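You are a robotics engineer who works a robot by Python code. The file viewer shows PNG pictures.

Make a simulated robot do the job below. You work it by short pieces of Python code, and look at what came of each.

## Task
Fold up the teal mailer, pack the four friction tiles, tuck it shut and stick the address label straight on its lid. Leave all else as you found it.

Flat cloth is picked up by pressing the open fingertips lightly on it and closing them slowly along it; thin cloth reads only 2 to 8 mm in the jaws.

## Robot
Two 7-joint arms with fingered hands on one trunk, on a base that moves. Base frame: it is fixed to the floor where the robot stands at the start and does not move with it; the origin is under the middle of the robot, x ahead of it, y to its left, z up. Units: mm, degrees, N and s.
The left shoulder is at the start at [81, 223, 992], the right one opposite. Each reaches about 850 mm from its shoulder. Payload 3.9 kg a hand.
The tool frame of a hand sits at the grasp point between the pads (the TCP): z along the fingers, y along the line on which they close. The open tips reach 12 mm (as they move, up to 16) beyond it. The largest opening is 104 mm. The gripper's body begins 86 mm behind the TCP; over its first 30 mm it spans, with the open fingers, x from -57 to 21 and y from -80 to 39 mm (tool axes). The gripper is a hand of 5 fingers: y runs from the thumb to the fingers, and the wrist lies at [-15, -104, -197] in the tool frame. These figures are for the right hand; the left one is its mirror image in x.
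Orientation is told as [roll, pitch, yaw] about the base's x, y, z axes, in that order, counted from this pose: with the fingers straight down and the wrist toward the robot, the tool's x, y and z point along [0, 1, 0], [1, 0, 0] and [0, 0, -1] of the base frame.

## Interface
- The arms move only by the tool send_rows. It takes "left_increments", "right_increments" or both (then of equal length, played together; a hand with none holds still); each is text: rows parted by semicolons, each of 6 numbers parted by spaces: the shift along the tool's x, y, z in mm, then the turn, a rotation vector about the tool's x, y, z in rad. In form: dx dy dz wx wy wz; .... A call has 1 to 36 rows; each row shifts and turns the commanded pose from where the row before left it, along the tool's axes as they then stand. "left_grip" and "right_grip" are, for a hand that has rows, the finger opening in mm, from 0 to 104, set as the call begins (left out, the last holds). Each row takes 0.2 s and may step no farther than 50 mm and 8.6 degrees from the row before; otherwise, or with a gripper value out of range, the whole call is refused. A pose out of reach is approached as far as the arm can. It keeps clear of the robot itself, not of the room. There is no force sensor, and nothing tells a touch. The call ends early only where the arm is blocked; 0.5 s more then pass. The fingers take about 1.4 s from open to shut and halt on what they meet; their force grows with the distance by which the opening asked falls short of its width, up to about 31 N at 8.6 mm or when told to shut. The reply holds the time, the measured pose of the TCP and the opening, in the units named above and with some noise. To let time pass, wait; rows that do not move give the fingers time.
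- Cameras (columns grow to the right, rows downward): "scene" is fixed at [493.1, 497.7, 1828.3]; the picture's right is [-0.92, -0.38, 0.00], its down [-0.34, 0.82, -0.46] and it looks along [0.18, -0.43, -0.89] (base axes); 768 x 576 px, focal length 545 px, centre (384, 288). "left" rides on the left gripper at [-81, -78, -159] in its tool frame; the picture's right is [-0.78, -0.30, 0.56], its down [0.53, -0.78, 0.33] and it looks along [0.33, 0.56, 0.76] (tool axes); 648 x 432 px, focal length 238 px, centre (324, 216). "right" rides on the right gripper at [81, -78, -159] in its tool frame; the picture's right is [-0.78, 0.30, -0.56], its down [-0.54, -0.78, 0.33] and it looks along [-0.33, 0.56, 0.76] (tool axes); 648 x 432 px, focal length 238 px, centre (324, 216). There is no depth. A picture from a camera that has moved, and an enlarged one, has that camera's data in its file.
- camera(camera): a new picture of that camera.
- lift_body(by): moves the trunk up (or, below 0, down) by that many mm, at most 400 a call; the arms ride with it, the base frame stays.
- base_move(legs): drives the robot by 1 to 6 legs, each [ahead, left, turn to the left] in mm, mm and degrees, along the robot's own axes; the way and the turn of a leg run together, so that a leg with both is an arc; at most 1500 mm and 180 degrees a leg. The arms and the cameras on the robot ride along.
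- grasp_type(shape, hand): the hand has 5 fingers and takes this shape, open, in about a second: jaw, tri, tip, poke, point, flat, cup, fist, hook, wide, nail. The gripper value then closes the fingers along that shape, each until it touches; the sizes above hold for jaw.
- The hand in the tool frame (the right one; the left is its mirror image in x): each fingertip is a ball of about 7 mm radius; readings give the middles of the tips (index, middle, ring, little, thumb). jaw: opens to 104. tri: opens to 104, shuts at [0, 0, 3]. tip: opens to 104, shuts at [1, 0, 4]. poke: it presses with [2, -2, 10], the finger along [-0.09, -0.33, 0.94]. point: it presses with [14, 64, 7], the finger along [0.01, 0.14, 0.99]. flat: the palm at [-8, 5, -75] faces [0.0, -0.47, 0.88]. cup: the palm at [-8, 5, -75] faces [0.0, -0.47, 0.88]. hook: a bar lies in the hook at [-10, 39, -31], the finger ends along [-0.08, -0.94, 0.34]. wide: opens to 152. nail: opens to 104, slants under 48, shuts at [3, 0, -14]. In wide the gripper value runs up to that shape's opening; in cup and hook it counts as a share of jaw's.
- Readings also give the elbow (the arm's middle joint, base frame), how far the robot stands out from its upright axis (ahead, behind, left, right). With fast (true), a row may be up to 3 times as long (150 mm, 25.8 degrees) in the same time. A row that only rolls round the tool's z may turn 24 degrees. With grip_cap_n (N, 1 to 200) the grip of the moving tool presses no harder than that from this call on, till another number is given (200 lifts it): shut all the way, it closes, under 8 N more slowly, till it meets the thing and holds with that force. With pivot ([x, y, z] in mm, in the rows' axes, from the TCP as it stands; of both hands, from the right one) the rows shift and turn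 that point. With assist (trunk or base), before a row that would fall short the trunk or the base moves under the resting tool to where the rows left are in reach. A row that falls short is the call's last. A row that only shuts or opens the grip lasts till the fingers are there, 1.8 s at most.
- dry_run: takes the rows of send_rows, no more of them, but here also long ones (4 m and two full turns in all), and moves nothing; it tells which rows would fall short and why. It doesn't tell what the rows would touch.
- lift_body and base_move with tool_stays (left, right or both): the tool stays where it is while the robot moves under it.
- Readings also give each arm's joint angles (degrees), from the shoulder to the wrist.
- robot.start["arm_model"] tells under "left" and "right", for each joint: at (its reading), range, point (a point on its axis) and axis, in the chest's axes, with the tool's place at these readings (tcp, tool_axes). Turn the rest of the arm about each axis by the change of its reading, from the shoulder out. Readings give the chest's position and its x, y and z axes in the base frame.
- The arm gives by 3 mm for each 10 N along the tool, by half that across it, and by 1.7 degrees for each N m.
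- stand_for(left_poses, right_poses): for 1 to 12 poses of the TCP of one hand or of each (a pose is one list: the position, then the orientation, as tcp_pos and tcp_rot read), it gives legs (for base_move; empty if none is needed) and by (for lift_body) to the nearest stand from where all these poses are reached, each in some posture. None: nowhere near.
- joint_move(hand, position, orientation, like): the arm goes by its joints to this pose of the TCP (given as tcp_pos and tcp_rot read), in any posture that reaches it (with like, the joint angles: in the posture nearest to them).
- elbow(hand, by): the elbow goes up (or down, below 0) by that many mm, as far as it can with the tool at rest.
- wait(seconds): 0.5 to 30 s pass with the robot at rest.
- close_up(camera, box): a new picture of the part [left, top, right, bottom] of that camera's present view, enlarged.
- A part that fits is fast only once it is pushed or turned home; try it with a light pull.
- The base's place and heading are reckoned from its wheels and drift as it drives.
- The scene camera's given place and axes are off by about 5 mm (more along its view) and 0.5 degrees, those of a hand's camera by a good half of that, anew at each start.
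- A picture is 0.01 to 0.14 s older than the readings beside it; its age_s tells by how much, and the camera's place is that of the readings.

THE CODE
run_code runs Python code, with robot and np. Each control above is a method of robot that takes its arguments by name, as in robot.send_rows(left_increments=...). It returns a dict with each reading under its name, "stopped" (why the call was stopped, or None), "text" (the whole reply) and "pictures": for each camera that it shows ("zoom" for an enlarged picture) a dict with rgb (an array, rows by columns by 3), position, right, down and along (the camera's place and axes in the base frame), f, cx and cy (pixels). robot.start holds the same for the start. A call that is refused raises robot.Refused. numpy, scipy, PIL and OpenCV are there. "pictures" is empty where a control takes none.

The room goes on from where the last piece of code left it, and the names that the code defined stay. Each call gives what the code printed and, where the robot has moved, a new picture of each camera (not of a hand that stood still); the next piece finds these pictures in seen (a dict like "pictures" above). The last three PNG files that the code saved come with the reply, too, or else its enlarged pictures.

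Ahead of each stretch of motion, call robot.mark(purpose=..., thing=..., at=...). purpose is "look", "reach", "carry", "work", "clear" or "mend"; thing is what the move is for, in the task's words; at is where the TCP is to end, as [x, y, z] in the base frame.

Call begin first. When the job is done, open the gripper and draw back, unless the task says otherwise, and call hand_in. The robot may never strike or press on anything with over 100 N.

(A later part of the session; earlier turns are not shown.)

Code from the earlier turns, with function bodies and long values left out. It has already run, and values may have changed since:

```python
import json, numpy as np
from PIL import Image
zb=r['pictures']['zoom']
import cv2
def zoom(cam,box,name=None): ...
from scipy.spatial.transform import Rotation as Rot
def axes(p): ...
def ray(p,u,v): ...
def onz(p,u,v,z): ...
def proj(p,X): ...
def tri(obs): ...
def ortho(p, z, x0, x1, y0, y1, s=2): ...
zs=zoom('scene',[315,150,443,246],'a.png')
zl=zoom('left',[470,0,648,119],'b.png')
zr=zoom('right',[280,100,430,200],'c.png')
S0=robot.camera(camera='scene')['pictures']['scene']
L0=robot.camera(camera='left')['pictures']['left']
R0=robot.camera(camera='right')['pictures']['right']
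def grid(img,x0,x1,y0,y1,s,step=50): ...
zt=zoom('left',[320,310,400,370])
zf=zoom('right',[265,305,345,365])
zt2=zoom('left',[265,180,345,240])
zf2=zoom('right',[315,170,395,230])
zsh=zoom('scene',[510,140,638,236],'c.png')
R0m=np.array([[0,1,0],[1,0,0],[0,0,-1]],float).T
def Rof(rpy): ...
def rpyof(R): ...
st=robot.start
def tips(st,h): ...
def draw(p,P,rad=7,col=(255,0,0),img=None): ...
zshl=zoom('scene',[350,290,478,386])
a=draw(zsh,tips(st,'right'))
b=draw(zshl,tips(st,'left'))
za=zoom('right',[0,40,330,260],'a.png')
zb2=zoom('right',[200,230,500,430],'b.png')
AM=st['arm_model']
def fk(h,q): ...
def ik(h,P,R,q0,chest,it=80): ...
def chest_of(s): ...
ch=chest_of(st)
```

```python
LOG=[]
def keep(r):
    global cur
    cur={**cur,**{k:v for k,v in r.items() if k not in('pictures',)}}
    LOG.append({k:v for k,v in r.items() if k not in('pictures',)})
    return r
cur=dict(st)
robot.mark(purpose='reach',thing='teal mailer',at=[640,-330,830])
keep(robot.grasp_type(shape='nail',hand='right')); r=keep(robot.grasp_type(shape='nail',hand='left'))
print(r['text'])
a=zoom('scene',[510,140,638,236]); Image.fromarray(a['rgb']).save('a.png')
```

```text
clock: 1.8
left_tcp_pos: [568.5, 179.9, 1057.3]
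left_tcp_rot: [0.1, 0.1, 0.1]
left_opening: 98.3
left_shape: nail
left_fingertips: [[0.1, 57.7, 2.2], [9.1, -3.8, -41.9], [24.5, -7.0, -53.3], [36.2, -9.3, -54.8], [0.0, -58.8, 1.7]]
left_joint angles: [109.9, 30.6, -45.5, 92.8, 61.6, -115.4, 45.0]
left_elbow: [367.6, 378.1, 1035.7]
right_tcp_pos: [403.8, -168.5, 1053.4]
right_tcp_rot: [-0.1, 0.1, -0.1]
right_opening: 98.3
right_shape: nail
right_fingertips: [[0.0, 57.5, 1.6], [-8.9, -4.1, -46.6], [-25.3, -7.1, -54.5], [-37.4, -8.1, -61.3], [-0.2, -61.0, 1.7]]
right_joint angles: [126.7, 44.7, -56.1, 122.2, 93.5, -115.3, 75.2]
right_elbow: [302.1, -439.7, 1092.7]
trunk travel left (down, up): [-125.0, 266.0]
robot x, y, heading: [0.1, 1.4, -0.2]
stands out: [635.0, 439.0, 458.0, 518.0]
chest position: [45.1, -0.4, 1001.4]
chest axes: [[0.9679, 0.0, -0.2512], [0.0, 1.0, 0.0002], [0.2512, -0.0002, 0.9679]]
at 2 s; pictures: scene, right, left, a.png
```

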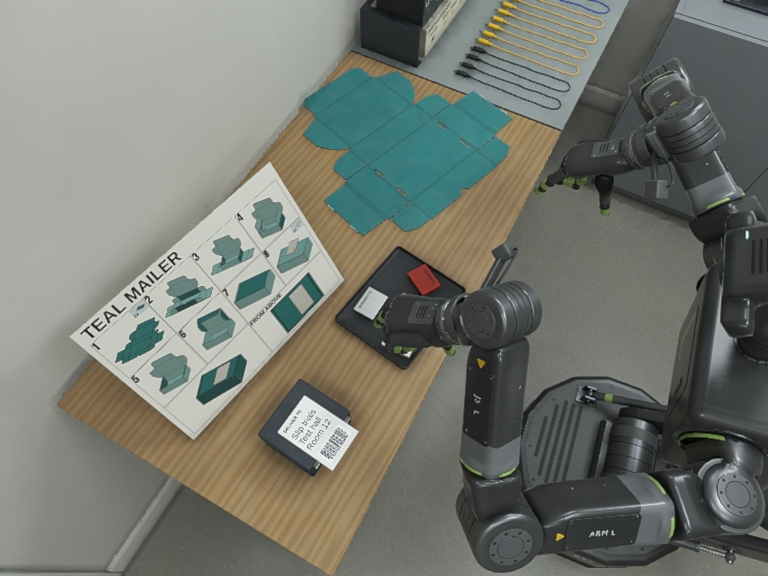

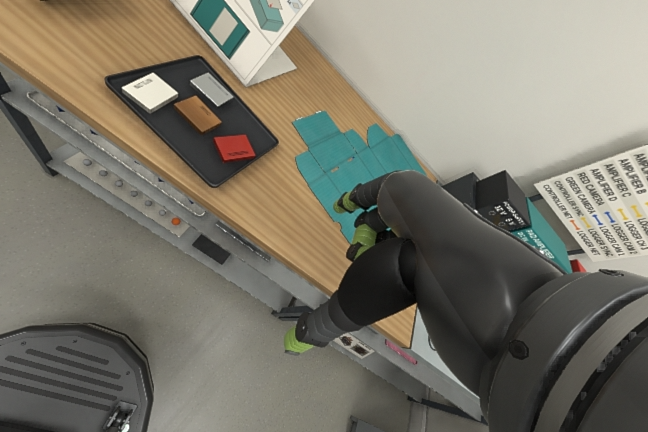

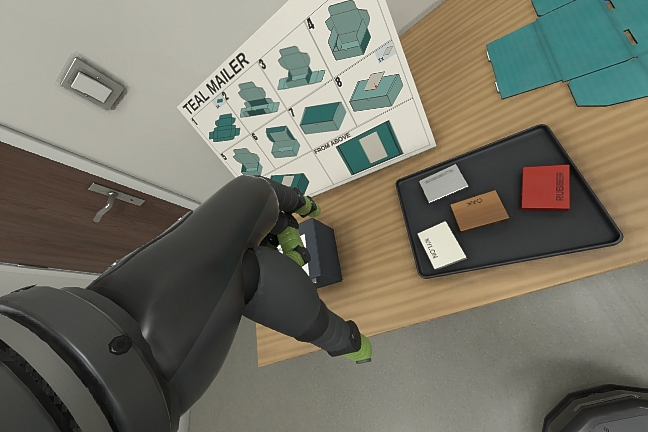

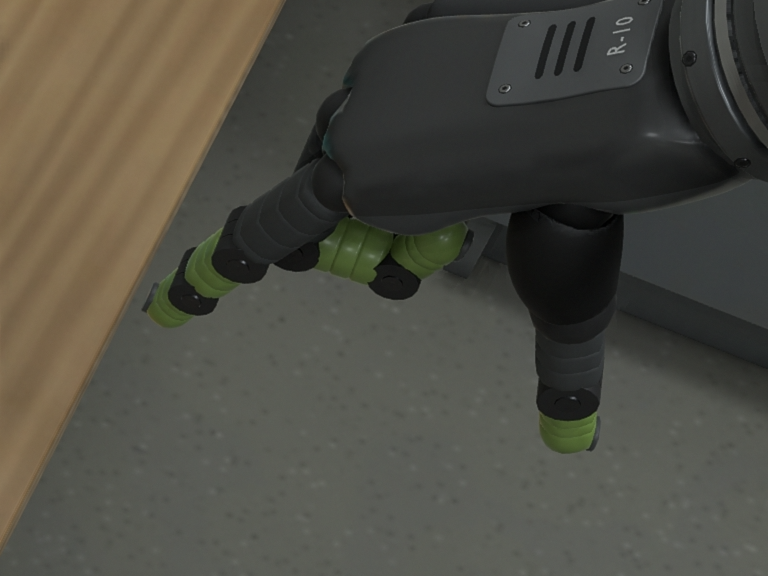

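```python
def RT(yaw=0,pitch=0,roll=0):
    # pitch>0: fingers tilt forward (wrist lower); roll about the hand's forward axis
    return (Rot.from_euler('z',yaw,degrees=True)*Rot.from_euler('x',roll,degrees=True)*Rot.from_euler('y',-pitch,degrees=True)).as_matrix()@R0m
def chest_at(dz,pit):
    return np.array([45-dz*0.25,0,1001.+dz]),Rot.from_euler('y',pit,degrees=True).as_matrix()
q0=[100,45,-60,100,60,-60,30]
tests=[('hold',(0,-50,0),60,0),('front',(-140,-50,0),0,25),('front30',(-140,-50,0),30,25),('backear',(110,-174,0),90,25),('backear60',(110,-174,0),60,25),('side',(0,-252,0),90,25),('sidetop',(0,-110,40),90,0),('lidtop',(74,0,260),0,30),('lidflap',(74,-100,150),60,30)]
for dz,pit in((0,14.5),(120,8)):
  for D in (480,540,600):
    print('dz',dz,'D',D)
    for n,p,yaw,pi in tests:
        q,e,a,el=ik('right',np.array(p)+[D,0,820],RT(yaw,pi),q0,chest_at(dz,pit))
        print('  ',n,q.round(),round(e),round(a),el.round())
```

```text
dz 0 D 480
   hold [ 94.  41. -72. 116.  79. -67.  14.] 0 0 [ 337. -425.  950.]
   front [ 138.  -11. -113.  144.   68. -105.  158.] 26 8 [ 350. -143. 1163.]
   front30 [ 88.  33. -73. 144.  43. -92.  70.] 59 15 [ 356. -386.  917.]
   backear [ 74.  38. -40.  69. 114. -85. -67.] 0 0 [ 320. -414.  873.]
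   backear60 [ 67.  53. -44.  97. 101. -52. -35.] 0 0 [ 256. -476.  877.]
   side [ 55.  58. -27.  93. 124. -84. -66.] 0 0 [ 212. -497.  868.]
   sidetop [ 95.  45. -65. 104. 107. -77. -32.] 0 0 [ 322. -444.  960.]
   lidtop [136.  20. -85. 107.  56. -92.  85.] 0 0 [ 349. -315. 1158.]
   lidflap [ 86.  50. -47. 107.  96. -54.  -9.] 0 0 [ 296. -465.  936.]
dz 0 D 540
   hold [ 94.  37. -71. 102.  82. -67.   4.] 0 0 [ 352. -403.  947.]
   front [ 125.   10. -114.  144.   44. -108.  136.] 11 3 [ 389. -263. 1097.]
   front30 [ 73.  42. -64. 144.  31. -80.  58.] 30 6 [ 304. -427.  864.]
   backear [ 85.  27. -41.  44. 111. -91. -77.] 0 0 [ 366. -361.  906.]
   backear60 [ 72.  42. -42.  81. 100. -58. -42.] 0 0 [ 300. -434.  869.]
   side [ 67.  50. -35.  77. 121. -89. -70.] 0 0 [ 265. -468.  874.]
   sidetop [ 96.  39. -66.  89. 107. -80. -40.] 0 0 [ 347. -414.  963.]
   lidtop [128.  18. -81.  96.  49. -88.  76.] 0 0 [ 370. -304. 1125.]
   lidflap [ 87.  42. -46.  93.  96. -58. -18.] 0 0 [ 328. -430.  931.]
dz 0 D 600
   hold [ 94.  30. -70.  87.  84. -67.  -7.] 0 0 [ 370. -372.  946.]
   front [ 103.   26.  -98.  139.   24. -108.  106.] 0 0 [ 384. -349.  981.]
   front30 [ 77.  46. -71. 142.  23. -72.  63.] 0 0 [ 297. -447.  887.]
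   backear [ 95.  18. -44.  19. 108. -95. -89.] 27 1 [ 395. -311.  953.]
   backear60 [ 78.  32. -39.  60.  98. -64. -52.] 0 0 [ 344. -384.  880.]
   side [ 79.  41. -41.  57. 118. -94. -77.] 0 0 [ 318. -428.  894.]
   sidetop [ 98.  30. -66.  70. 107. -84. -50.] 0 0 [ 372. -373.  969.]
   lidtop [122.  14. -76.  83.  43. -83.  66.] 0 0 [ 387. -282. 1094.]
   lidflap [ 90.  33. -44.  76.  96. -62. -28.] 0 0 [ 359. -388.  935.]
dz 120 D 480
   hold [ 71.  39. -74. 107.  67. -58.   5.] 0 0 [ 293. -412.  999.]
   front [ -1.  12. -54. 141. -47. -82.  42.] 0 0 [  14. -275.  794.]
   front30 [ 24.  44. -64. 144. -13. -64.  53.] 8 0 [ 128. -438.  880.]
   backear [ 63.  28. -39.  49. 108. -86. -86.] 0 0 [ 302. -368.  961.]
   backear60 [ 49.  43. -41.  82. 101. -49. -54.] 0 0 [ 228. -436.  939.]
   side [ 43.  49. -31.  78. 117. -83. -82.] 0 0 [ 194. -465.  946.]
   sidetop [ 74.  43. -67.  97.  98. -70. -43.] 0 0 [ 287. -432. 1022.]
   lidtop [113.  20. -90. 112.  38. -92.  91.] 0 0 [ 356. -318. 1196.]
   lidflap [ 67.  50. -53. 103.  95. -42. -23.] 0 0 [ 250. -462. 1010.]
dz 120 D 540
   hold [ 73.  33. -72.  92.  73. -58.  -6.] 0 0 [ 313. -385. 1001.]
   front [ 20.  19. -58. 134. -32. -90.  54.] 0 0 [ 129. -315.  811.]
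   front30 [ 42.  46. -71. 137.  -4. -62.  61.] 0 0 [ 192. -447.  921.]
   backear [  83.   12.  -42.    2.  104.  -93. -107.] 15 0 [ 367. -279. 1045.]
   backear60 [ 56.  32. -37.  63.  99. -57. -62.] 0 0 [ 276. -387.  940.]
   side [ 56.  41. -36.  59. 114. -88. -87.] 0 0 [ 252. -429.  957.]
   sidetop [ 77.  35. -66.  81.  99. -74. -52.] 0 0 [ 315. -396. 1023.]
   lidtop [104.  19. -82. 100.  31. -86.  79.] 0 0 [ 367. -309. 1152.]
   lidflap [ 68.  40. -48.  87.  96. -49. -32.] 0 0 [ 285. -421.  997.]
dz 120 D 600
   hold [ 75.  26. -70.  75.  78. -58. -18.] 0 0 [ 334. -349. 1005.]
   front [ 39.  25. -65. 126. -19. -91.  66.] 0 0 [ 215. -344.  858.]
   front30 [ 48.  44. -70. 127.   4. -55.  58.] 0 0 [ 218. -439.  933.]
   backear [ 78.  18. -50.  20. 114. -87. -97.] 70 2 [ 355. -309. 1023.]
   backear60 [ 68.  20. -32.  34.  96. -63. -76.] 0 0 [ 332. -324.  977.]
   side [ 71.  28. -38.  28. 107. -96. -99.] 0 0 [ 321. -367.  996.]
   sidetop [ 80.  25. -64.  60.  99. -78. -62.] 0 0 [ 344. -347. 1031.]
   lidtop [ 99.  15. -76.  86.  27. -79.  70.] 0 0 [ 374. -287. 1126.]
   lidflap [ 71.  29. -43.  69.  96. -56. -43.] 0 0 [ 321. -371.  999.]
at 2 s; pictures: none, as the robot has not moved
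```

```python
BR=tri([(S0,344,281),(L0,436,147),(R0,248,86)]);TL=tri([(S0,70,336),(L0,178,104)]);print(BR,TL)
print('TR',onz(S0,271,163,TL[0][2]),'BL',onz(S0,193,439,BR[0][2]))
a=zoom('scene',[340,0,500,120],'a.png'); b=zoom('right',[430,150,590,257],'b.png')
```

```text
(array([778.7,  19.7, 813.9]), array([5.1, 8.6, 8.2])) (array([1044.2,  384.5, 1081.2]), array([4.8, 4.8]))
TR [ 919.82536495  -15.74344035 1081.2       ] BL [899.64625271 430.58955838 813.9       ]
at 2 s; pictures: a.png, b.png
```

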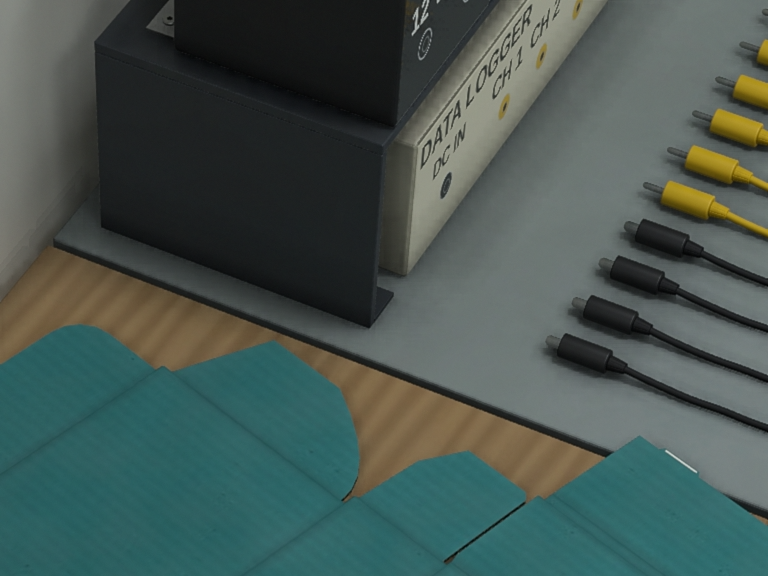

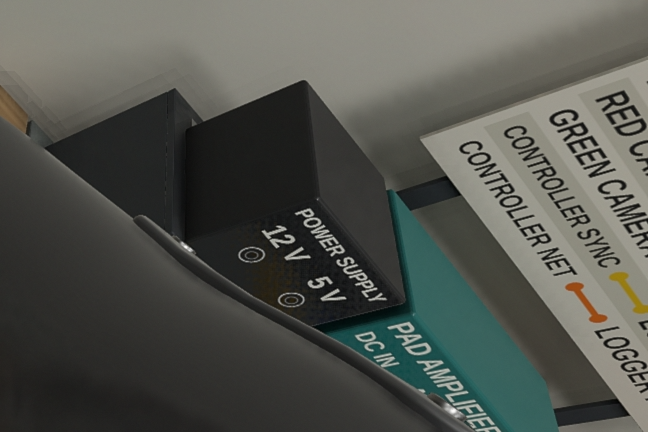

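```python
def snap():
    return {c:robot.camera(camera=c)['pictures'][c] for c in('scene','left','right')}
def arcleg(x,y,hd):
    x0,y0,h0=cur['robot x, y, heading']; th=np.radians(hd-h0)
    d=Rot.from_euler('z',-h0,degrees=True).apply([x-x0,y-y0,0])[:2]
    V=np.eye(2) if abs(th)<1e-4 else np.array([[np.sin(th),-(1-np.cos(th))],[1-np.cos(th),np.sin(th)]])/th
    a=np.linalg.solve(V,d); return [float(a[0]),float(a[1]),float(hd-h0)]
robot.mark(purpose='reach',thing='teal mailer',at=[640,-330,830])
r=keep(robot.lift_body(by=110)); print(r['text'])
zl1=zoom('left',[470,0,648,160]); zr1=zoom('right',[280,100,430,200]); P1=snap()
r=keep(robot.base_move(legs=[arcleg(237,-133,-24)])); print(r['text'])
```

```text
clock: 3.8
left_tcp_pos: [569.7, 178.0, 1165.0]
left_tcp_rot: [-0.1, -0.1, 0.0]
left_opening: 98.2
left_shape: nail
left_fingertips: [[0.1, 57.7, 2.2], [8.6, -4.2, -46.5], [24.7, -7.1, -55.6], [36.8, -8.1, -62.7], [-0.5, -60.3, 2.7]]
left_joint angles: [94.3, 23.4, -37.6, 84.4, 48.1, -114.6, 35.0]
left_elbow: [340.5, 342.3, 1125.7]
right_tcp_pos: [404.5, -170.3, 1163.6]
right_tcp_rot: [0.3, 0.1, 0.0]
right_opening: 98.3
right_shape: nail
right_fingertips: [[0.0, 57.5, 1.6], [-8.9, -4.1, -46.6], [-25.3, -7.1, -54.5], [-37.4, -8.1, -61.3], [-0.2, -61.0, 1.7]]
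right_joint angles: [108.9, 42.5, -53.9, 117.8, 83.4, -114.9, 68.5]
right_elbow: [277.5, -433.8, 1189.9]
trunk travel left (down, up): [-235.0, 156.0]
robot x, y, heading: [0.1, 1.4, -0.2]
stands out: [637.0, 399.0, 420.0, 509.0]
chest position: [-1.9, -1.0, 1120.9]
chest axes: [[0.9959, 0.0, -0.0903], [0.0, 1.0, 0.0003], [0.0903, -0.0003, 0.9959]]
clock: 6.3
left_tcp_pos: [829.5, -206.3, 1165.1]
left_tcp_rot: [0.0, 0.2, -24.3]
left_opening: 98.2
left_shape: nail
left_fingertips: [[0.1, 57.7, 2.2], [8.6, -4.2, -46.5], [24.7, -7.1, -55.6], [36.8, -8.1, -62.7], [-0.5, -60.3, 2.7]]
left_joint angles: [94.5, 23.3, -37.7, 84.0, 48.2, -114.8, 34.8]
left_elbow: [687.4, 38.0, 1129.1]
right_tcp_pos: [534.2, -456.4, 1163.5]
right_tcp_rot: [0.0, 0.3, -24.4]
right_opening: 98.3
right_shape: nail
right_fingertips: [[0.0, 57.5, 1.6], [-8.9, -4.1, -46.6], [-25.3, -7.1, -54.5], [-37.4, -8.1, -61.3], [-0.2, -61.0, 1.7]]
right_joint angles: [109.1, 42.3, -54.0, 117.5, 83.5, -115.2, 68.5]
right_elbow: [311.0, -644.5, 1189.8]
trunk travel left (down, up): [-236.0, 156.0]
robot x, y, heading: [236.6, -133.1, -24.3]
stands out: [637.0, 399.0, 419.0, 509.0]
chest position: [234.4, -135.2, 1119.9]
chest axes: [[0.9076, -0.41, -0.0906], [0.4117, 0.9113, 0.0006], [0.0823, -0.0379, 0.9959]]
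at 6 s; pictures: scene, right, left, 045_zoom.png, 046_zoom.png
```

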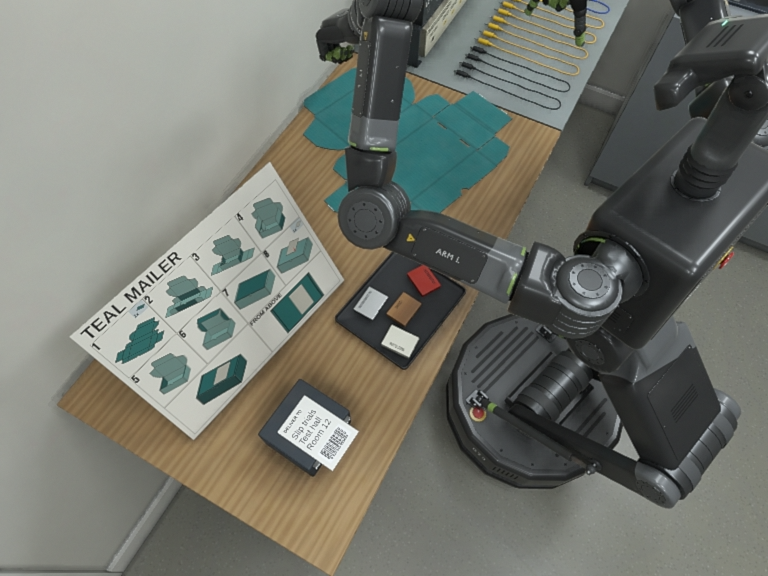

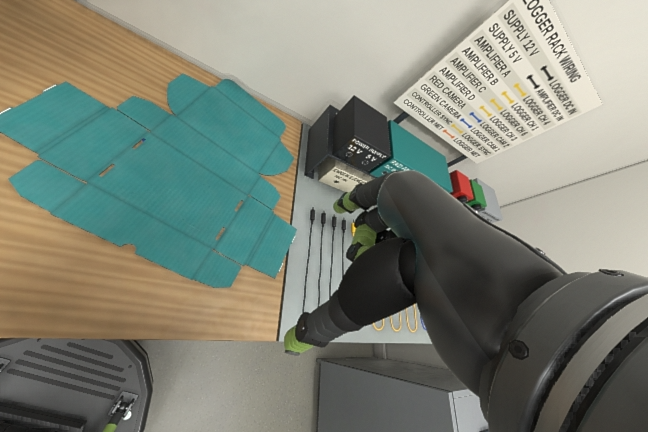

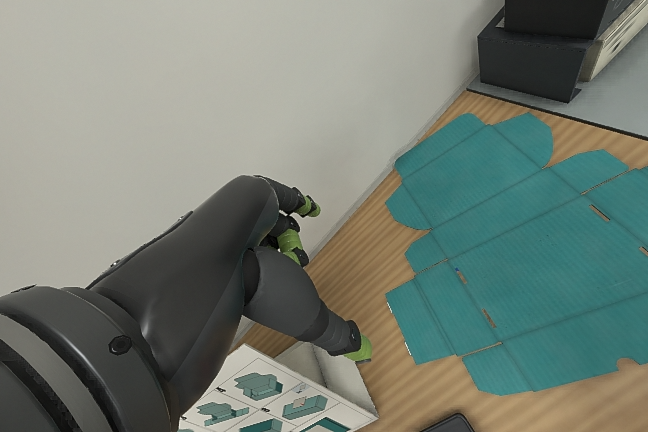

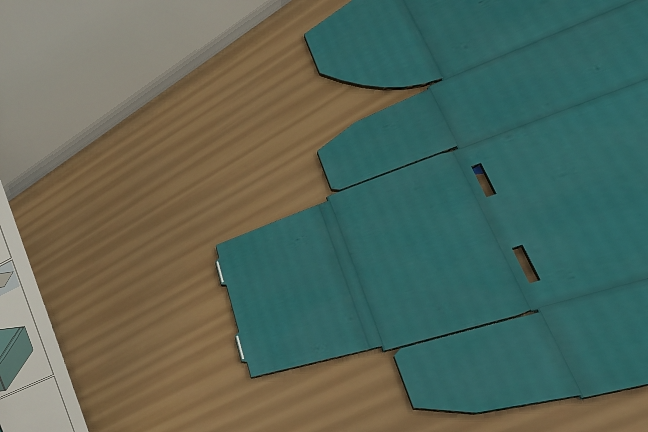

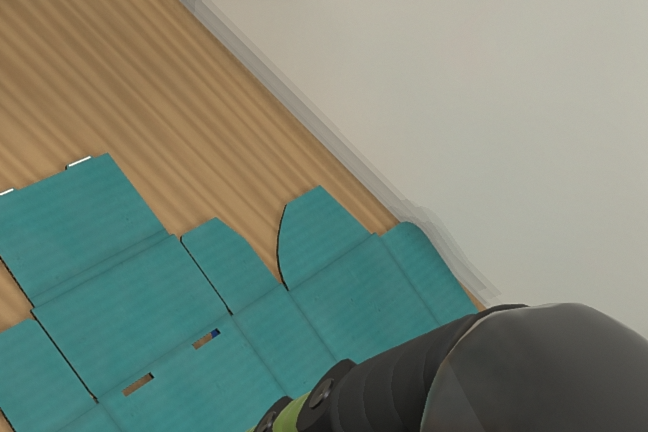

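```python
SZ={'scene':(768,576),'left':(648,432),'right':(648,432)}
def hi(cam,k=2,box=None):
    W,H=SZ[cam]; w,h=W//k,H//k
    if box is None: box=[0,0,W,H]
    nx=int(np.ceil((box[2]-box[0])/w)); ny=int(np.ceil((box[3]-box[1])/h))
    x0=min(box[0],W-nx*w); y0=min(box[1],H-ny*h)
    rows=[];ps=[]
    for j in range(ny):
        row=[]
        for i in range(nx):
            p=robot.close_up(camera=cam,box=[x0+i*w,y0+j*h,x0+(i+1)*w,y0+(j+1)*h])['pictures']['zoom']; row.append(p['rgb']); ps.append(p)
        rows.append(np.hstack(row))
    out=dict(ps[0]); out['rgb']=np.vstack(rows); out['cam']=cam
    for key in('position','right','down','along'): out[key]=np.mean([p[key] for p in ps],0)
    out['sd']=np.std([p['position'] for p in ps],0); out['state']=dict(cur)
    return out
HL2=hi('left',3,[216,0,648,432]); HR2=hi('right',3,[0,0,432,432]); print(HL2['sd'],HL2['f'],HL2['cx'],HL2['cy'],HL2['rgb'].shape)
ims=[grid(ortho(p,815,520,1130,-650,-50,1.3),520,1130,-650,-50,1.3) for p in(HL2,HR2)]
Image.fromarray(np.hstack(ims)).save('a.png')
```

```text
[0. 0. 0.] 713.9 324.0 648.0 (1296, 1296, 3)
at 6 s; pictures: a.png
```

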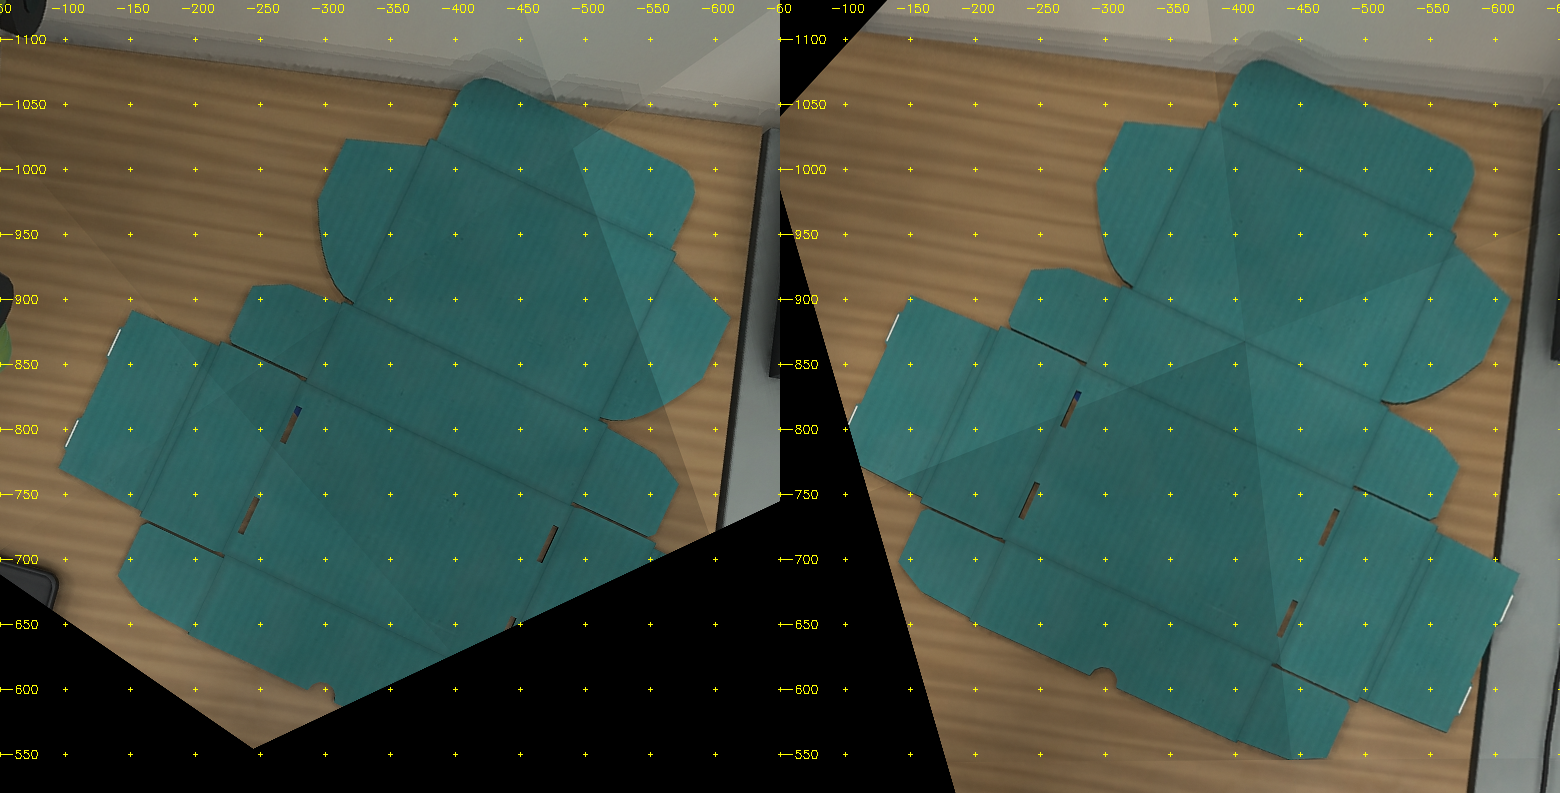

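```python
from scipy.optimize import least_squares
def teal(img):
    a=img.astype(np.float32); r,g,b=a[...,0],a[...,1],a[...,2]
    return np.clip(((g+b)/2-r-8)/25,0,1)
X0,X1,Y0,Y1,SC=500,1150,-680,-50,3
def o2w(c,r,z=815): return np.array([X1-(r+.5)/SC,Y1-(c+.5)/SC,z])
ref=teal(ortho(HR2,815,X0,X1,Y0,Y1,SC))
feat=cv2.goodFeaturesToTrack(cv2.GaussianBlur(ref,(0,0),2),60,0.02,60,blockSize=15)[:,0]
feat=np.array([f for f in feat if 60<f[0]<ref.shape[1]-60 and 60<f[1]<ref.shape[0]-60])
def match(p,feat,ref,hw=30,sr=75,thr=0.85):
    im=teal(ortho(p,815,X0,X1,Y0,Y1,SC)); im=np.pad(im,200); out={}
    for i,(c,r) in enumerate(feat.astype(int)):
        T=cv2.GaussianBlur(ref,(0,0),1.5)[r-hw:r+hw+1,c-hw:c+hw+1]
        S=cv2.GaussianBlur(im[200+r-hw-sr:200+r+hw+sr+1,200+c-hw-sr:200+c+hw+sr+1],(0,0),1.5)
        m=cv2.matchTemplate(S,T,cv2.TM_CCOEFF_NORMED); _,mx,_,loc=cv2.minMaxLoc(m)
        if mx>thr: out[i]=(c+loc[0]-sr,r+loc[1]-sr)
    if len(out)>=5:
        ids=list(out); Hm,inl=cv2.estimateAffine2D(feat[ids].astype(np.float32),np.array([out[i] for i in ids],np.float32),ransacReprojThreshold=5)
        out={i:out[i] for i,k in zip(ids,inl[:,0]) if k}
    return {i:proj(p,o2w(*v)) for i,v in out.items()}
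views=[(zb,'scene',0),(zs,'scene',0),(zl,'left',0),(zr,'right',0),(zl1,'left',0),(zr1,'right',0),(HL2,'left',1),(HR2,'right',1)]
OBS=[match(p,feat,ref) for p,_,_ in views]; print(len(feat),[len(o) for o in OBS])
def corr(p,e):
    # e: 3 shifts (mm) and 3 turns (deg) in the camera's own axes
    A=axes(p).T; u,s_,vt=np.linalg.svd(A); A=u@vt
    q=dict(p); q['position']=np.array(p['position'])+A@e[:3]; A2=A@Rot.from_rotvec(np.radians(e[3:6])).as_matrix()
    q['right'],q['down'],q['along']=A2.T; return q
def odo(p,o):
    Rz=Rot.from_euler('z',o[2],degrees=True).as_matrix(); c=np.array([237,-133,0.]); q=dict(p)
    q['position']=Rz@(np.array(p['position'])-c)+c+[o[0],o[1],0]
    for k in('right','down','along'): q[k]=Rz@np.array(p[k])
    return q
F0=np.array([o2w(*f)[:2] for f in feat])
tipobs=[(zsh,tips(st,'right')[4],(566,427)),(zsh,tips(st,'right')[0],(163,318)),(zshl,tips(st,'left')[4],(1365-768,366))]
def resid(x):
    E={'scene':x[0:6],'left':x[6:12],'right':x[12:18]}; z=x[18]; od=x[19:22]; F=x[22:].reshape(-1,2); res=[]
    for (p,c,ph),o in zip(views,OBS):
        q=corr(p,E[c]); 
        if ph==0: q=odo(q,od)
        for i,uv in o.items(): res+=list((onz(q,*uv,z)[:2]-F[i])/0.7)
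    for p,X,uv in tipobs:
        q=corr(p,E['scene']); res+=list((proj(q,X)-uv)/7)
    res+=list(x[0:6]/[5,5,8,.5,.5,.5])+list(x[6:12]/[3,3,4,.3,.3,.3])+list(x[12:18]/[3,3,4,.3,.3,.3])+list(od/[3,3,.3])+list((F-F0).ravel()/100)
    return np.array(res)
sol=least_squares(resid,np.r_[np.zeros(18),815,0,0,0,F0.ravel()],loss='soft_l1')
x=sol.x; print(x[:22].round(2),np.sqrt(np.mean(sol.fun**2)))
cov=np.linalg.inv(sol.jac.T@sol.jac); print(np.sqrt(np.diag(cov))[:24].round(2))
```

```text
52 [22, 11, 5, 9, 10, 8, 16, 28]
[-1.0900e+00 -2.8200e+00 -8.0000e-02  4.0000e-02  5.6000e-01  1.6000e-01
 -2.3800e+00 -1.8400e+00  6.4500e+00  2.0000e-02  1.7000e-01 -3.5000e-01
 -8.9000e-01  1.3100e+00  1.9600e+00 -1.8000e-01 -3.0000e-02 -2.0000e-01
  8.1747e+02 -4.5300e+00  3.0100e+00 -1.9000e-01] 1.3138002802615567
[3.07 2.81 3.96 0.16 0.18 0.2  2.64 1.83 2.41 0.14 0.18 0.18 1.66 2.22
 2.62 0.17 0.11 0.17 2.87 1.62 1.74 0.13 1.83 1.95]
at 6 s; pictures: none, as the robot has not moved
```

```python
CAL={'scene':x[0:6].copy(),'left':x[6:12].copy(),'right':x[12:18].copy()}; ODO=x[19:22].copy(); ZB=x[18]; ZT=ZB-3
def fix(p,cam):
    q=corr(p,CAL[cam])
    return odo(q,ODO) if cam=='scene' else q
BOX=np.array([733.,-360.,-24.6])
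def RB(): return Rot.from_euler('z',BOX[2],degrees=True).as_matrix()
def b2w(p): return np.asarray(p,float)@RB().T+np.array([BOX[0],BOX[1],ZT])
def w2b(p): return (np.asarray(p,float)-np.array([BOX[0],BOX[1],ZT]))@RB()
def bortho(p,w,u0,u1,v0,v1,s=2,step=20):
    us=u1-(np.arange(int((u1-u0)*s))+.5)/s; vs=v1-(np.arange(int((v1-v0)*s))+.5)/s
    V,U=np.meshgrid(vs,us); P=b2w(np.stack([U,V,np.full_like(U,w)],-1))
    uv=proj(p,P).astype(np.float32)
    im=cv2.remap(p['rgb'],uv[...,0]-.5,uv[...,1]-.5,cv2.INTER_CUBIC)
    return grid(im,u0,u1,v0,v1,s,step) if step else im
Image.fromarray(bortho(fix(HR2,'right'),3,-160,360,-270,270,3)).save('a.png')
```

```text
at 6 s; pictures: a.png
```

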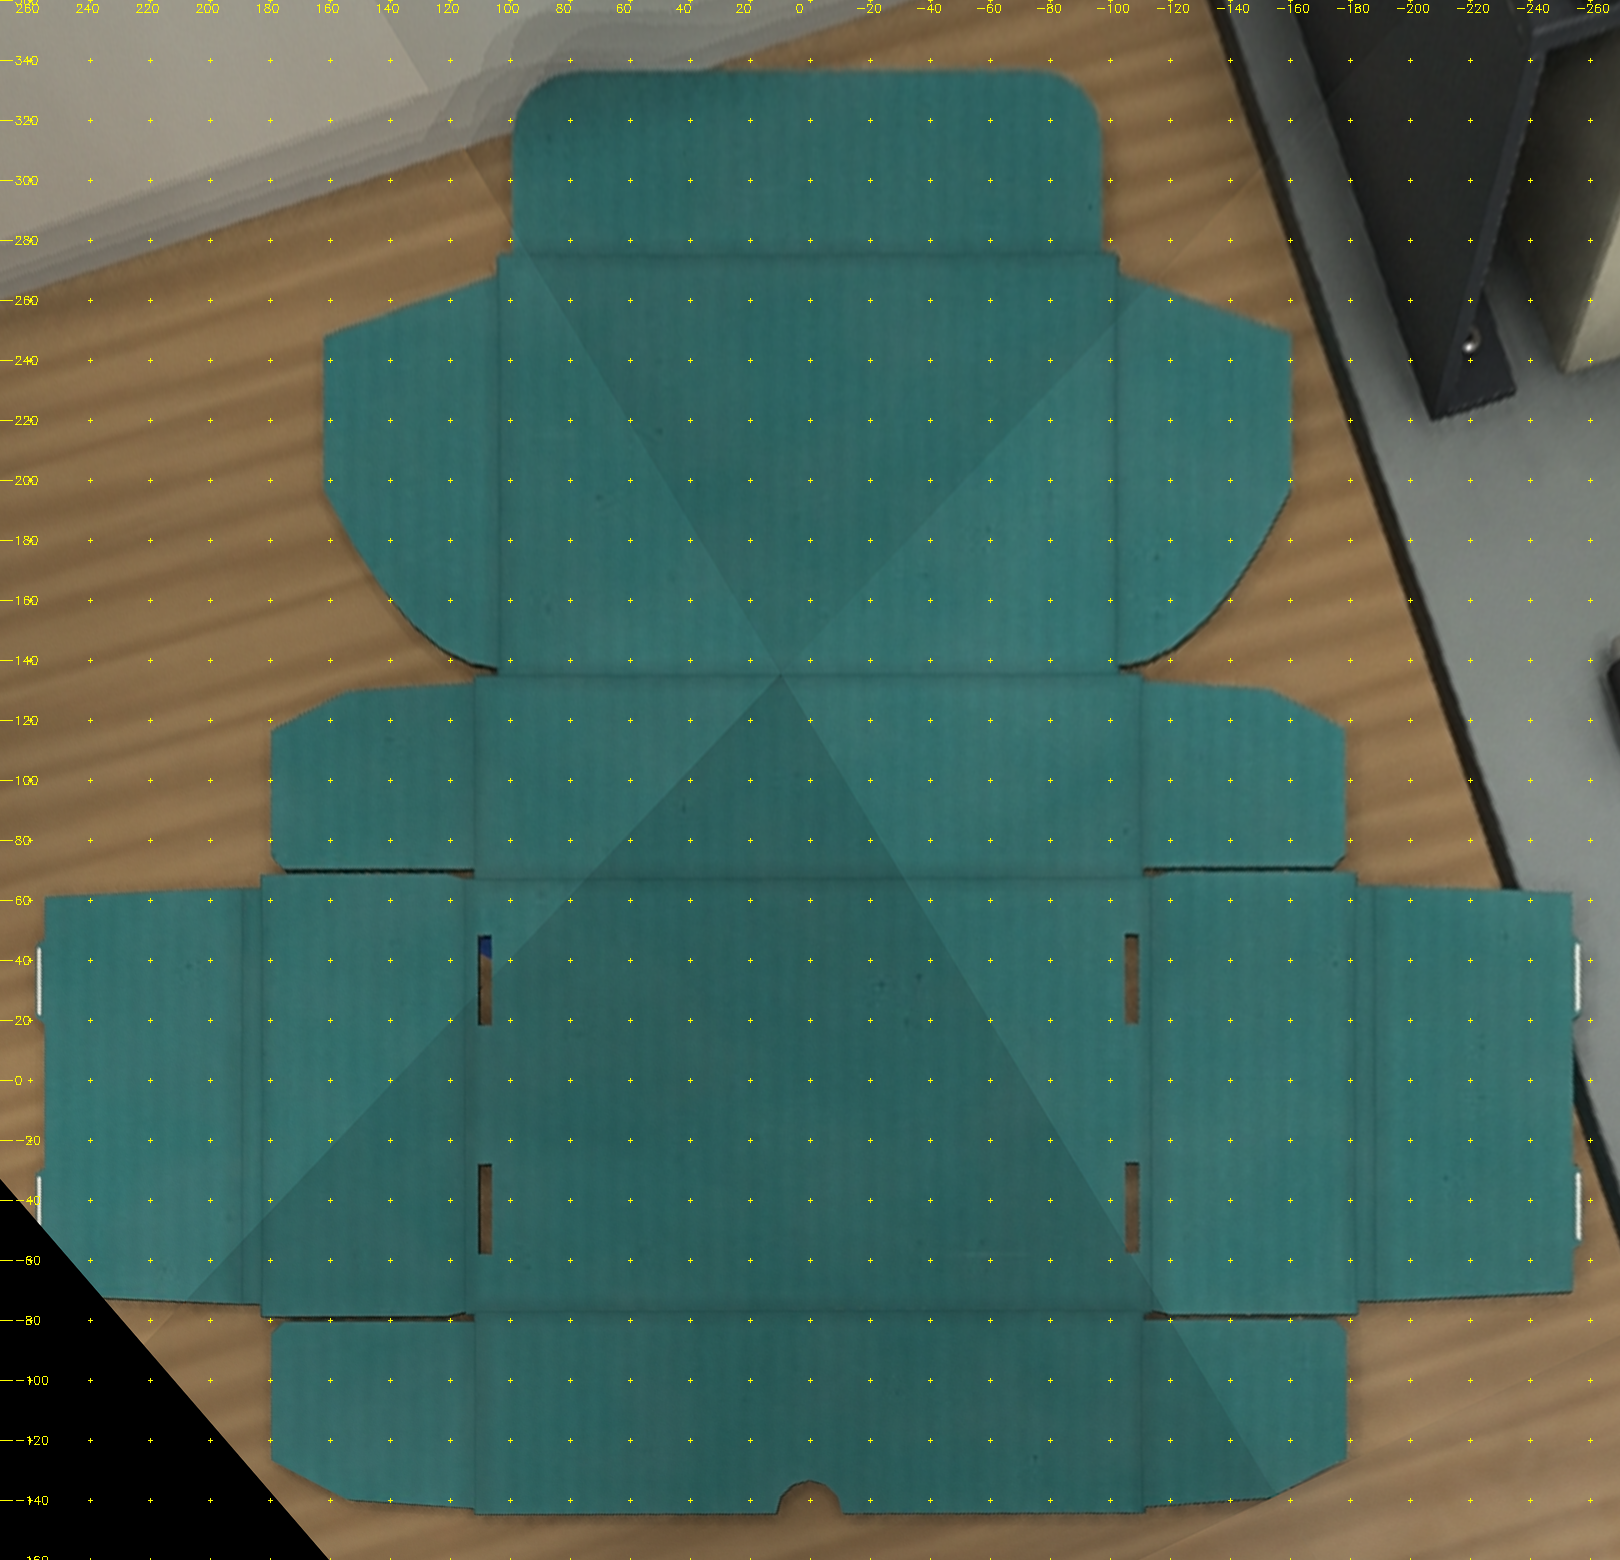

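```python
c=b2w([-4.7,0.4,0]); BOX[:2]=c[:2]; BOX[2]+=0.15; print(BOX,ZT)
from scipy.spatial.transform import Slerp
from scipy.interpolate import PchipInterpolator
def meas(h): return np.array(cur[h+'_tcp_pos'],float),Rof(cur[h+'_tcp_rot'])
CMD={h:meas(h) for h in('left','right')}
def BP(p,yaw=0,pitch=0,roll=0,off=None):
    """pose from box coordinates; off: the point of the tool (tool axes) that is to be at p"""
    R=RB()@RT(yaw,pitch,roll); P=b2w(p)
    if off is not None: P=P-R@np.asarray(off,float)
    return P,R
def dense(h,wps,smooth=True):
    ps=[CMD[h]]+list(wps)
    P=np.array([p for p,_ in ps]); Rs=Rot.from_matrix(np.array([R for _,R in ps]))
    d=np.array([max(np.linalg.norm(P[i+1]-P[i]),5*np.degrees((Rs[i+1]*Rs[i].inv()).magnitude()),1e-3) for i in range(len(P)-1)])
    t=np.r_[0,np.cumsum(d)]
    fp=PchipInterpolator(t,P) if (smooth and len(P)>2) else (lambda s:np.array([np.interp(s,t,P[:,k]) for k in range(3)]).T)
    return t,fp,Slerp(t,Rs)
def plan(h,wps,step=35,n=None,ease=True,smooth=True):
    t,fp,fr=dense(h,wps,smooth)
    if n is None: n=max(1,int(np.ceil(t[-1]/step*(1.2 if ease else 1))))
    s=np.linspace(0,1,n+1)[1:]
    if ease: s=s-0.2*np.sin(2*np.pi*s)/(2*np.pi)
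    s=np.clip(s*t[-1],0,t[-1]); return list(zip(fp(s),fr(s).as_matrix()))
def rows_of(h,poses):
    p,R=CMD[h]; out=[]
    for P,Q in poses:
        d=np.round(R.T@(P-p),3); w=np.round(Rot.from_matrix(R.T@Q).as_rotvec(),5)
        out.append(' '.join('%g'%v for v in np.r_[d,w]+0.0)); p=p+R@d; R=R@Rot.from_rotvec(w).as_matrix()
    return '; '.join(out),(p,R)
def dev(h):
    p,R=meas(h); return (RB().T@(p-CMD[h][0])).round(1),np.degrees(RB().T@Rot.from_matrix(R@CMD[h][1].T).as_rotvec()).round(1)
def btips(h): return w2b(tips(cur,h)).round(1)
def report(hs=('left','right')):
    for h in hs:
        print(h,'tcp',w2b(meas(h)[0]).round(1),'dev',*dev(h),'open',cur[h+'_opening'],'idx',btips(h)[0],'thb',btips(h)[4],'q',np.round(cur[h+'_joint angles']).astype(int).tolist(),'elb',np.round(cur[h+'_elbow']).astype(int).tolist())
def send(left=None,right=None,lg=None,rg=None,dry=False,quiet=False,**kw):
    seq={h:list(v) for h,v in(('left',left),('right',right)) if v is not None}
    n=max(len(v) for v in seq.values())
    for h in seq: seq[h]+=[seq[h][-1] if seq[h] else CMD[h]]*(n-len(seq[h]))
    if dry:
        a={h+'_increments':rows_of(h,seq[h][:36])[0] for h in seq}
        r=robot.dry_run(**a); print(r['text']); return r
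    for i in range(0,n,36):
        a={};new={}
        for h in seq: a[h+'_increments'],new[h]=rows_of(h,seq[h][i:i+36])
        if lg is not None: a['left_grip']=lg
        if rg is not None: a['right_grip']=rg
        r=keep(robot.send_rows(**a,**kw)); CMD.update(new)
        if r['stopped']:
            print('STOPPED',r['stopped']); print(r['text']); report(seq)
            for h in seq: CMD[h]=meas(h)
            raise RuntimeError('stopped')
    if not quiet: report(seq)
    return r
def go(left=None,right=None,step=35,ease=True,smooth=True,**kw):
    w={h:(v if isinstance(v,list) else [v]) for h,v in(('left',left),('right',right)) if v is not None}
    n=max(len(plan(h,w[h],step,None,ease,smooth)) for h in w)
    return send(**{h:plan(h,w[h],step,n,ease,smooth) for h in w},**kw)
def mark(purpose,thing,pose): robot.mark(purpose=purpose,thing=thing,at=[float(round(v)) for v in (pose[0] if isinstance(pose,tuple) else pose)])
Lh=BP([10,50,45],-60); Rh=BP([-150,-75,55],15,15)
go(Lh,Rh,dry=True)
```

```text
[ 728.8931026  -357.67978583  -24.45      ] 814.4721970563138
every row is in reach
left fingertips at the last pose, as now bent (base frame): [[763.0, -374.0, 860.0], [766.0, -311.0, 909.0], [781.0, -306.0, 917.0], [793.0, -304.0, 924.0], [751.0, -256.0, 860.0]]
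right fingertips at the last pose, as now bent (base frame): [[617.0, -372.0, 884.0], [544.0, -369.0, 915.0], [536.0, -384.0, 922.0], [532.0, -395.0, 928.0], [504.0, -353.0, 853.0]]
at 6 s; pictures: scene
```

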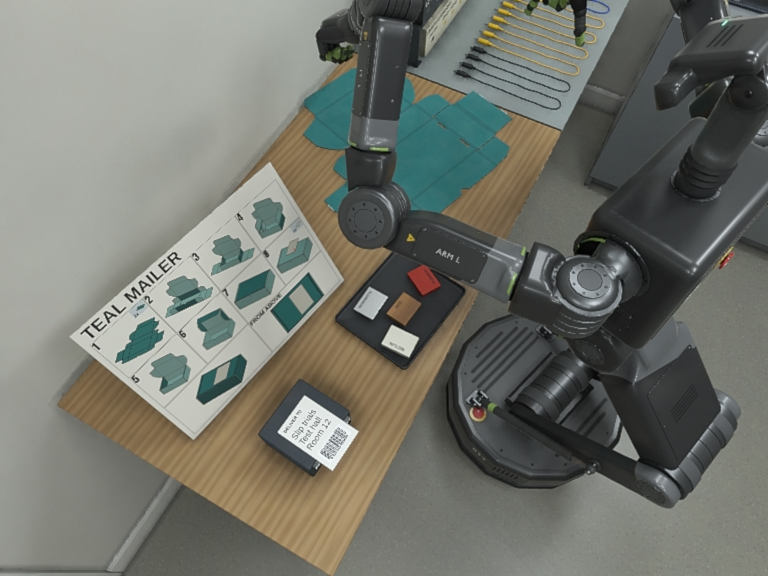

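```python
mark('reach','teal mailer front wall',Rh)
r=go(Lh,Rh,lg=58,rg=22); print(r['text'])
```

```text
left tcp [ 7.  51.5 48.2] dev [-3.   1.5  3.2] [ 0.1 -0.3 -0. ] open 57.5 idx [25.8 20.2 55.2] thb [-11.7  83.   54.9] q [64, 26, -53, 88, 68, -72, -12] elb [657, 63, 973]
right tcp [-151.1  -73.6   57. ] dev [-1.1  1.4  2. ] [-0.2  0.   0.1] open 22.5 idx [-138.2  -67.8   75.7] thb [-173.5  -76.6   66.9] q [78, 42, -94, 142, 18, -87, 86] elb [317, -640, 1039]
clock: 9.8
left_tcp_pos: [756.6, -313.7, 862.7]
left_tcp_rot: [0.3, -0.1, -84.5]
left_opening: 57.5
left_shape: nail
left_fingertips: [[0.7, 36.5, -6.9], [8.6, -4.2, -46.5], [24.7, -7.1, -55.6], [35.5, -7.9, -61.9], [-0.5, -36.6, -6.7]]
left_joint angles: [64.5, 25.9, -53.2, 88.0, 67.8, -72.3, -12.2]
left_elbow: [657.2, 62.8, 973.1]
right_tcp_pos: [560.9, -362.1, 871.5]
right_tcp_rot: [-0.2, -14.9, -9.3]
right_opening: 22.5
right_shape: nail
right_fingertips: [[2.1, 18.3, -14.5], [-8.9, -4.1, -46.6], [-25.3, -7.1, -54.5], [-35.4, -8.3, -62.1], [2.9, -19.1, -15.3]]
right_joint angles: [77.8, 42.0, -93.9, 141.9, 18.0, -86.7, 86.4]
right_elbow: [316.6, -639.8, 1039.2]
left joints allow a turn about the tool's z of: [90.0, -190.0]
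right joints allow a turn about the tool's z of: [30.0, -70.0]
trunk travel left (down, up): [-236.0, 156.0]
robot x, y, heading: [236.6, -133.1, -24.3]
stands out: [614.0, 400.0, 431.0, 493.0]
chest position: [233.5, -133.2, 1119.0]
chest axes: [[0.9077, -0.4099, -0.09], [0.4116, 0.9114, 0.0002], [0.0819, -0.0373, 0.9959]]
at 10 s; pictures: scene, right, left
```

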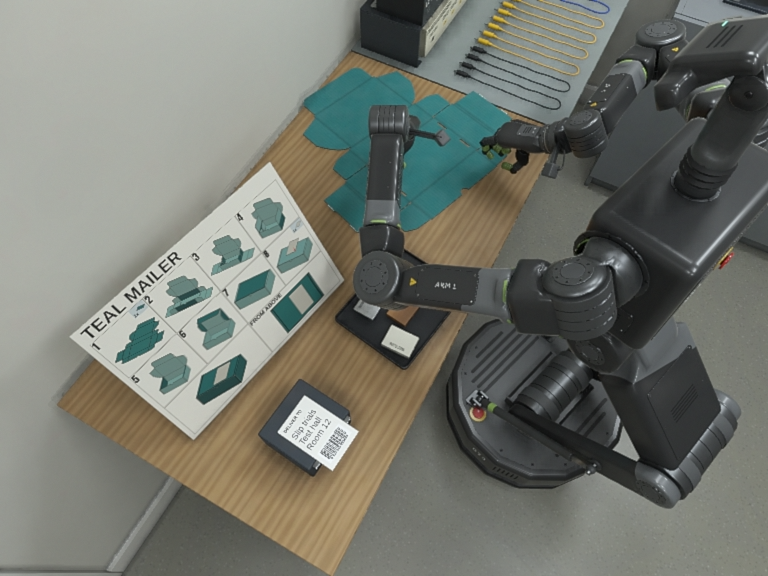

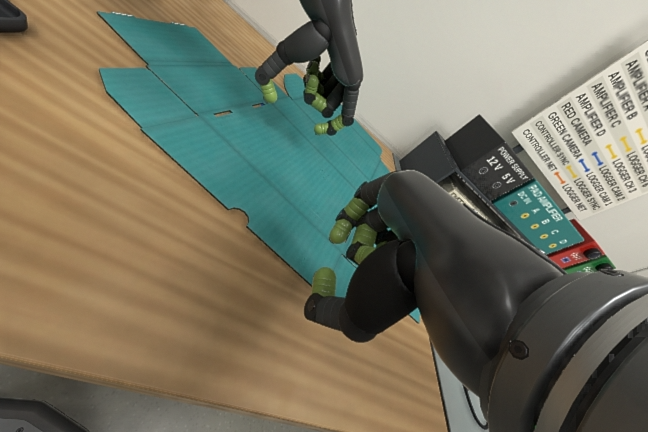

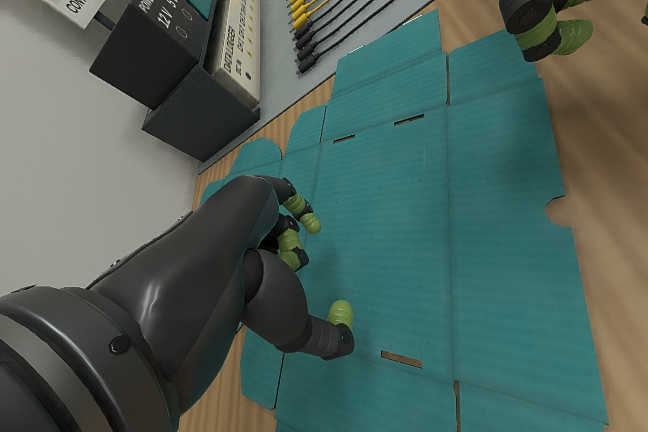

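```python
CMD={h:meas(h) for h in('left','right')}
a=fix(zoom('right',[248,62,356,134]),'right'); b=fix(zoom('right',[280,200,388,272]),'right'); c=fix(zoom('right',[275,255,383,327]),'right'); d=fix(zoom('left',[280,290,388,362]),'left')
TL_,TR_=tips(cur,'left'),tips(cur,'right')
Image.fromarray(np.vstack([np.hstack([draw(a,TL_[[0,4]]),draw(b,TR_[[0]])]),np.hstack([draw(c,TR_[[4]]),draw(d,TL_[[4]])])])).save('a.png')
e=fix(zoom('scene',[440,100,568,196]),'scene'); Image.fromarray(cv2.resize(draw(e,TR_[[0,4]])[150:500,200:650],None,fx=2.5,fy=2.5,interpolation=cv2.INTER_CUBIC)).save('b.png')
HL3=hi('left',2,[324,0,648,432]); HR3=hi('right',2,[0,0,324,432])
```

```text
at 10 s; pictures: a.png, b.png
```

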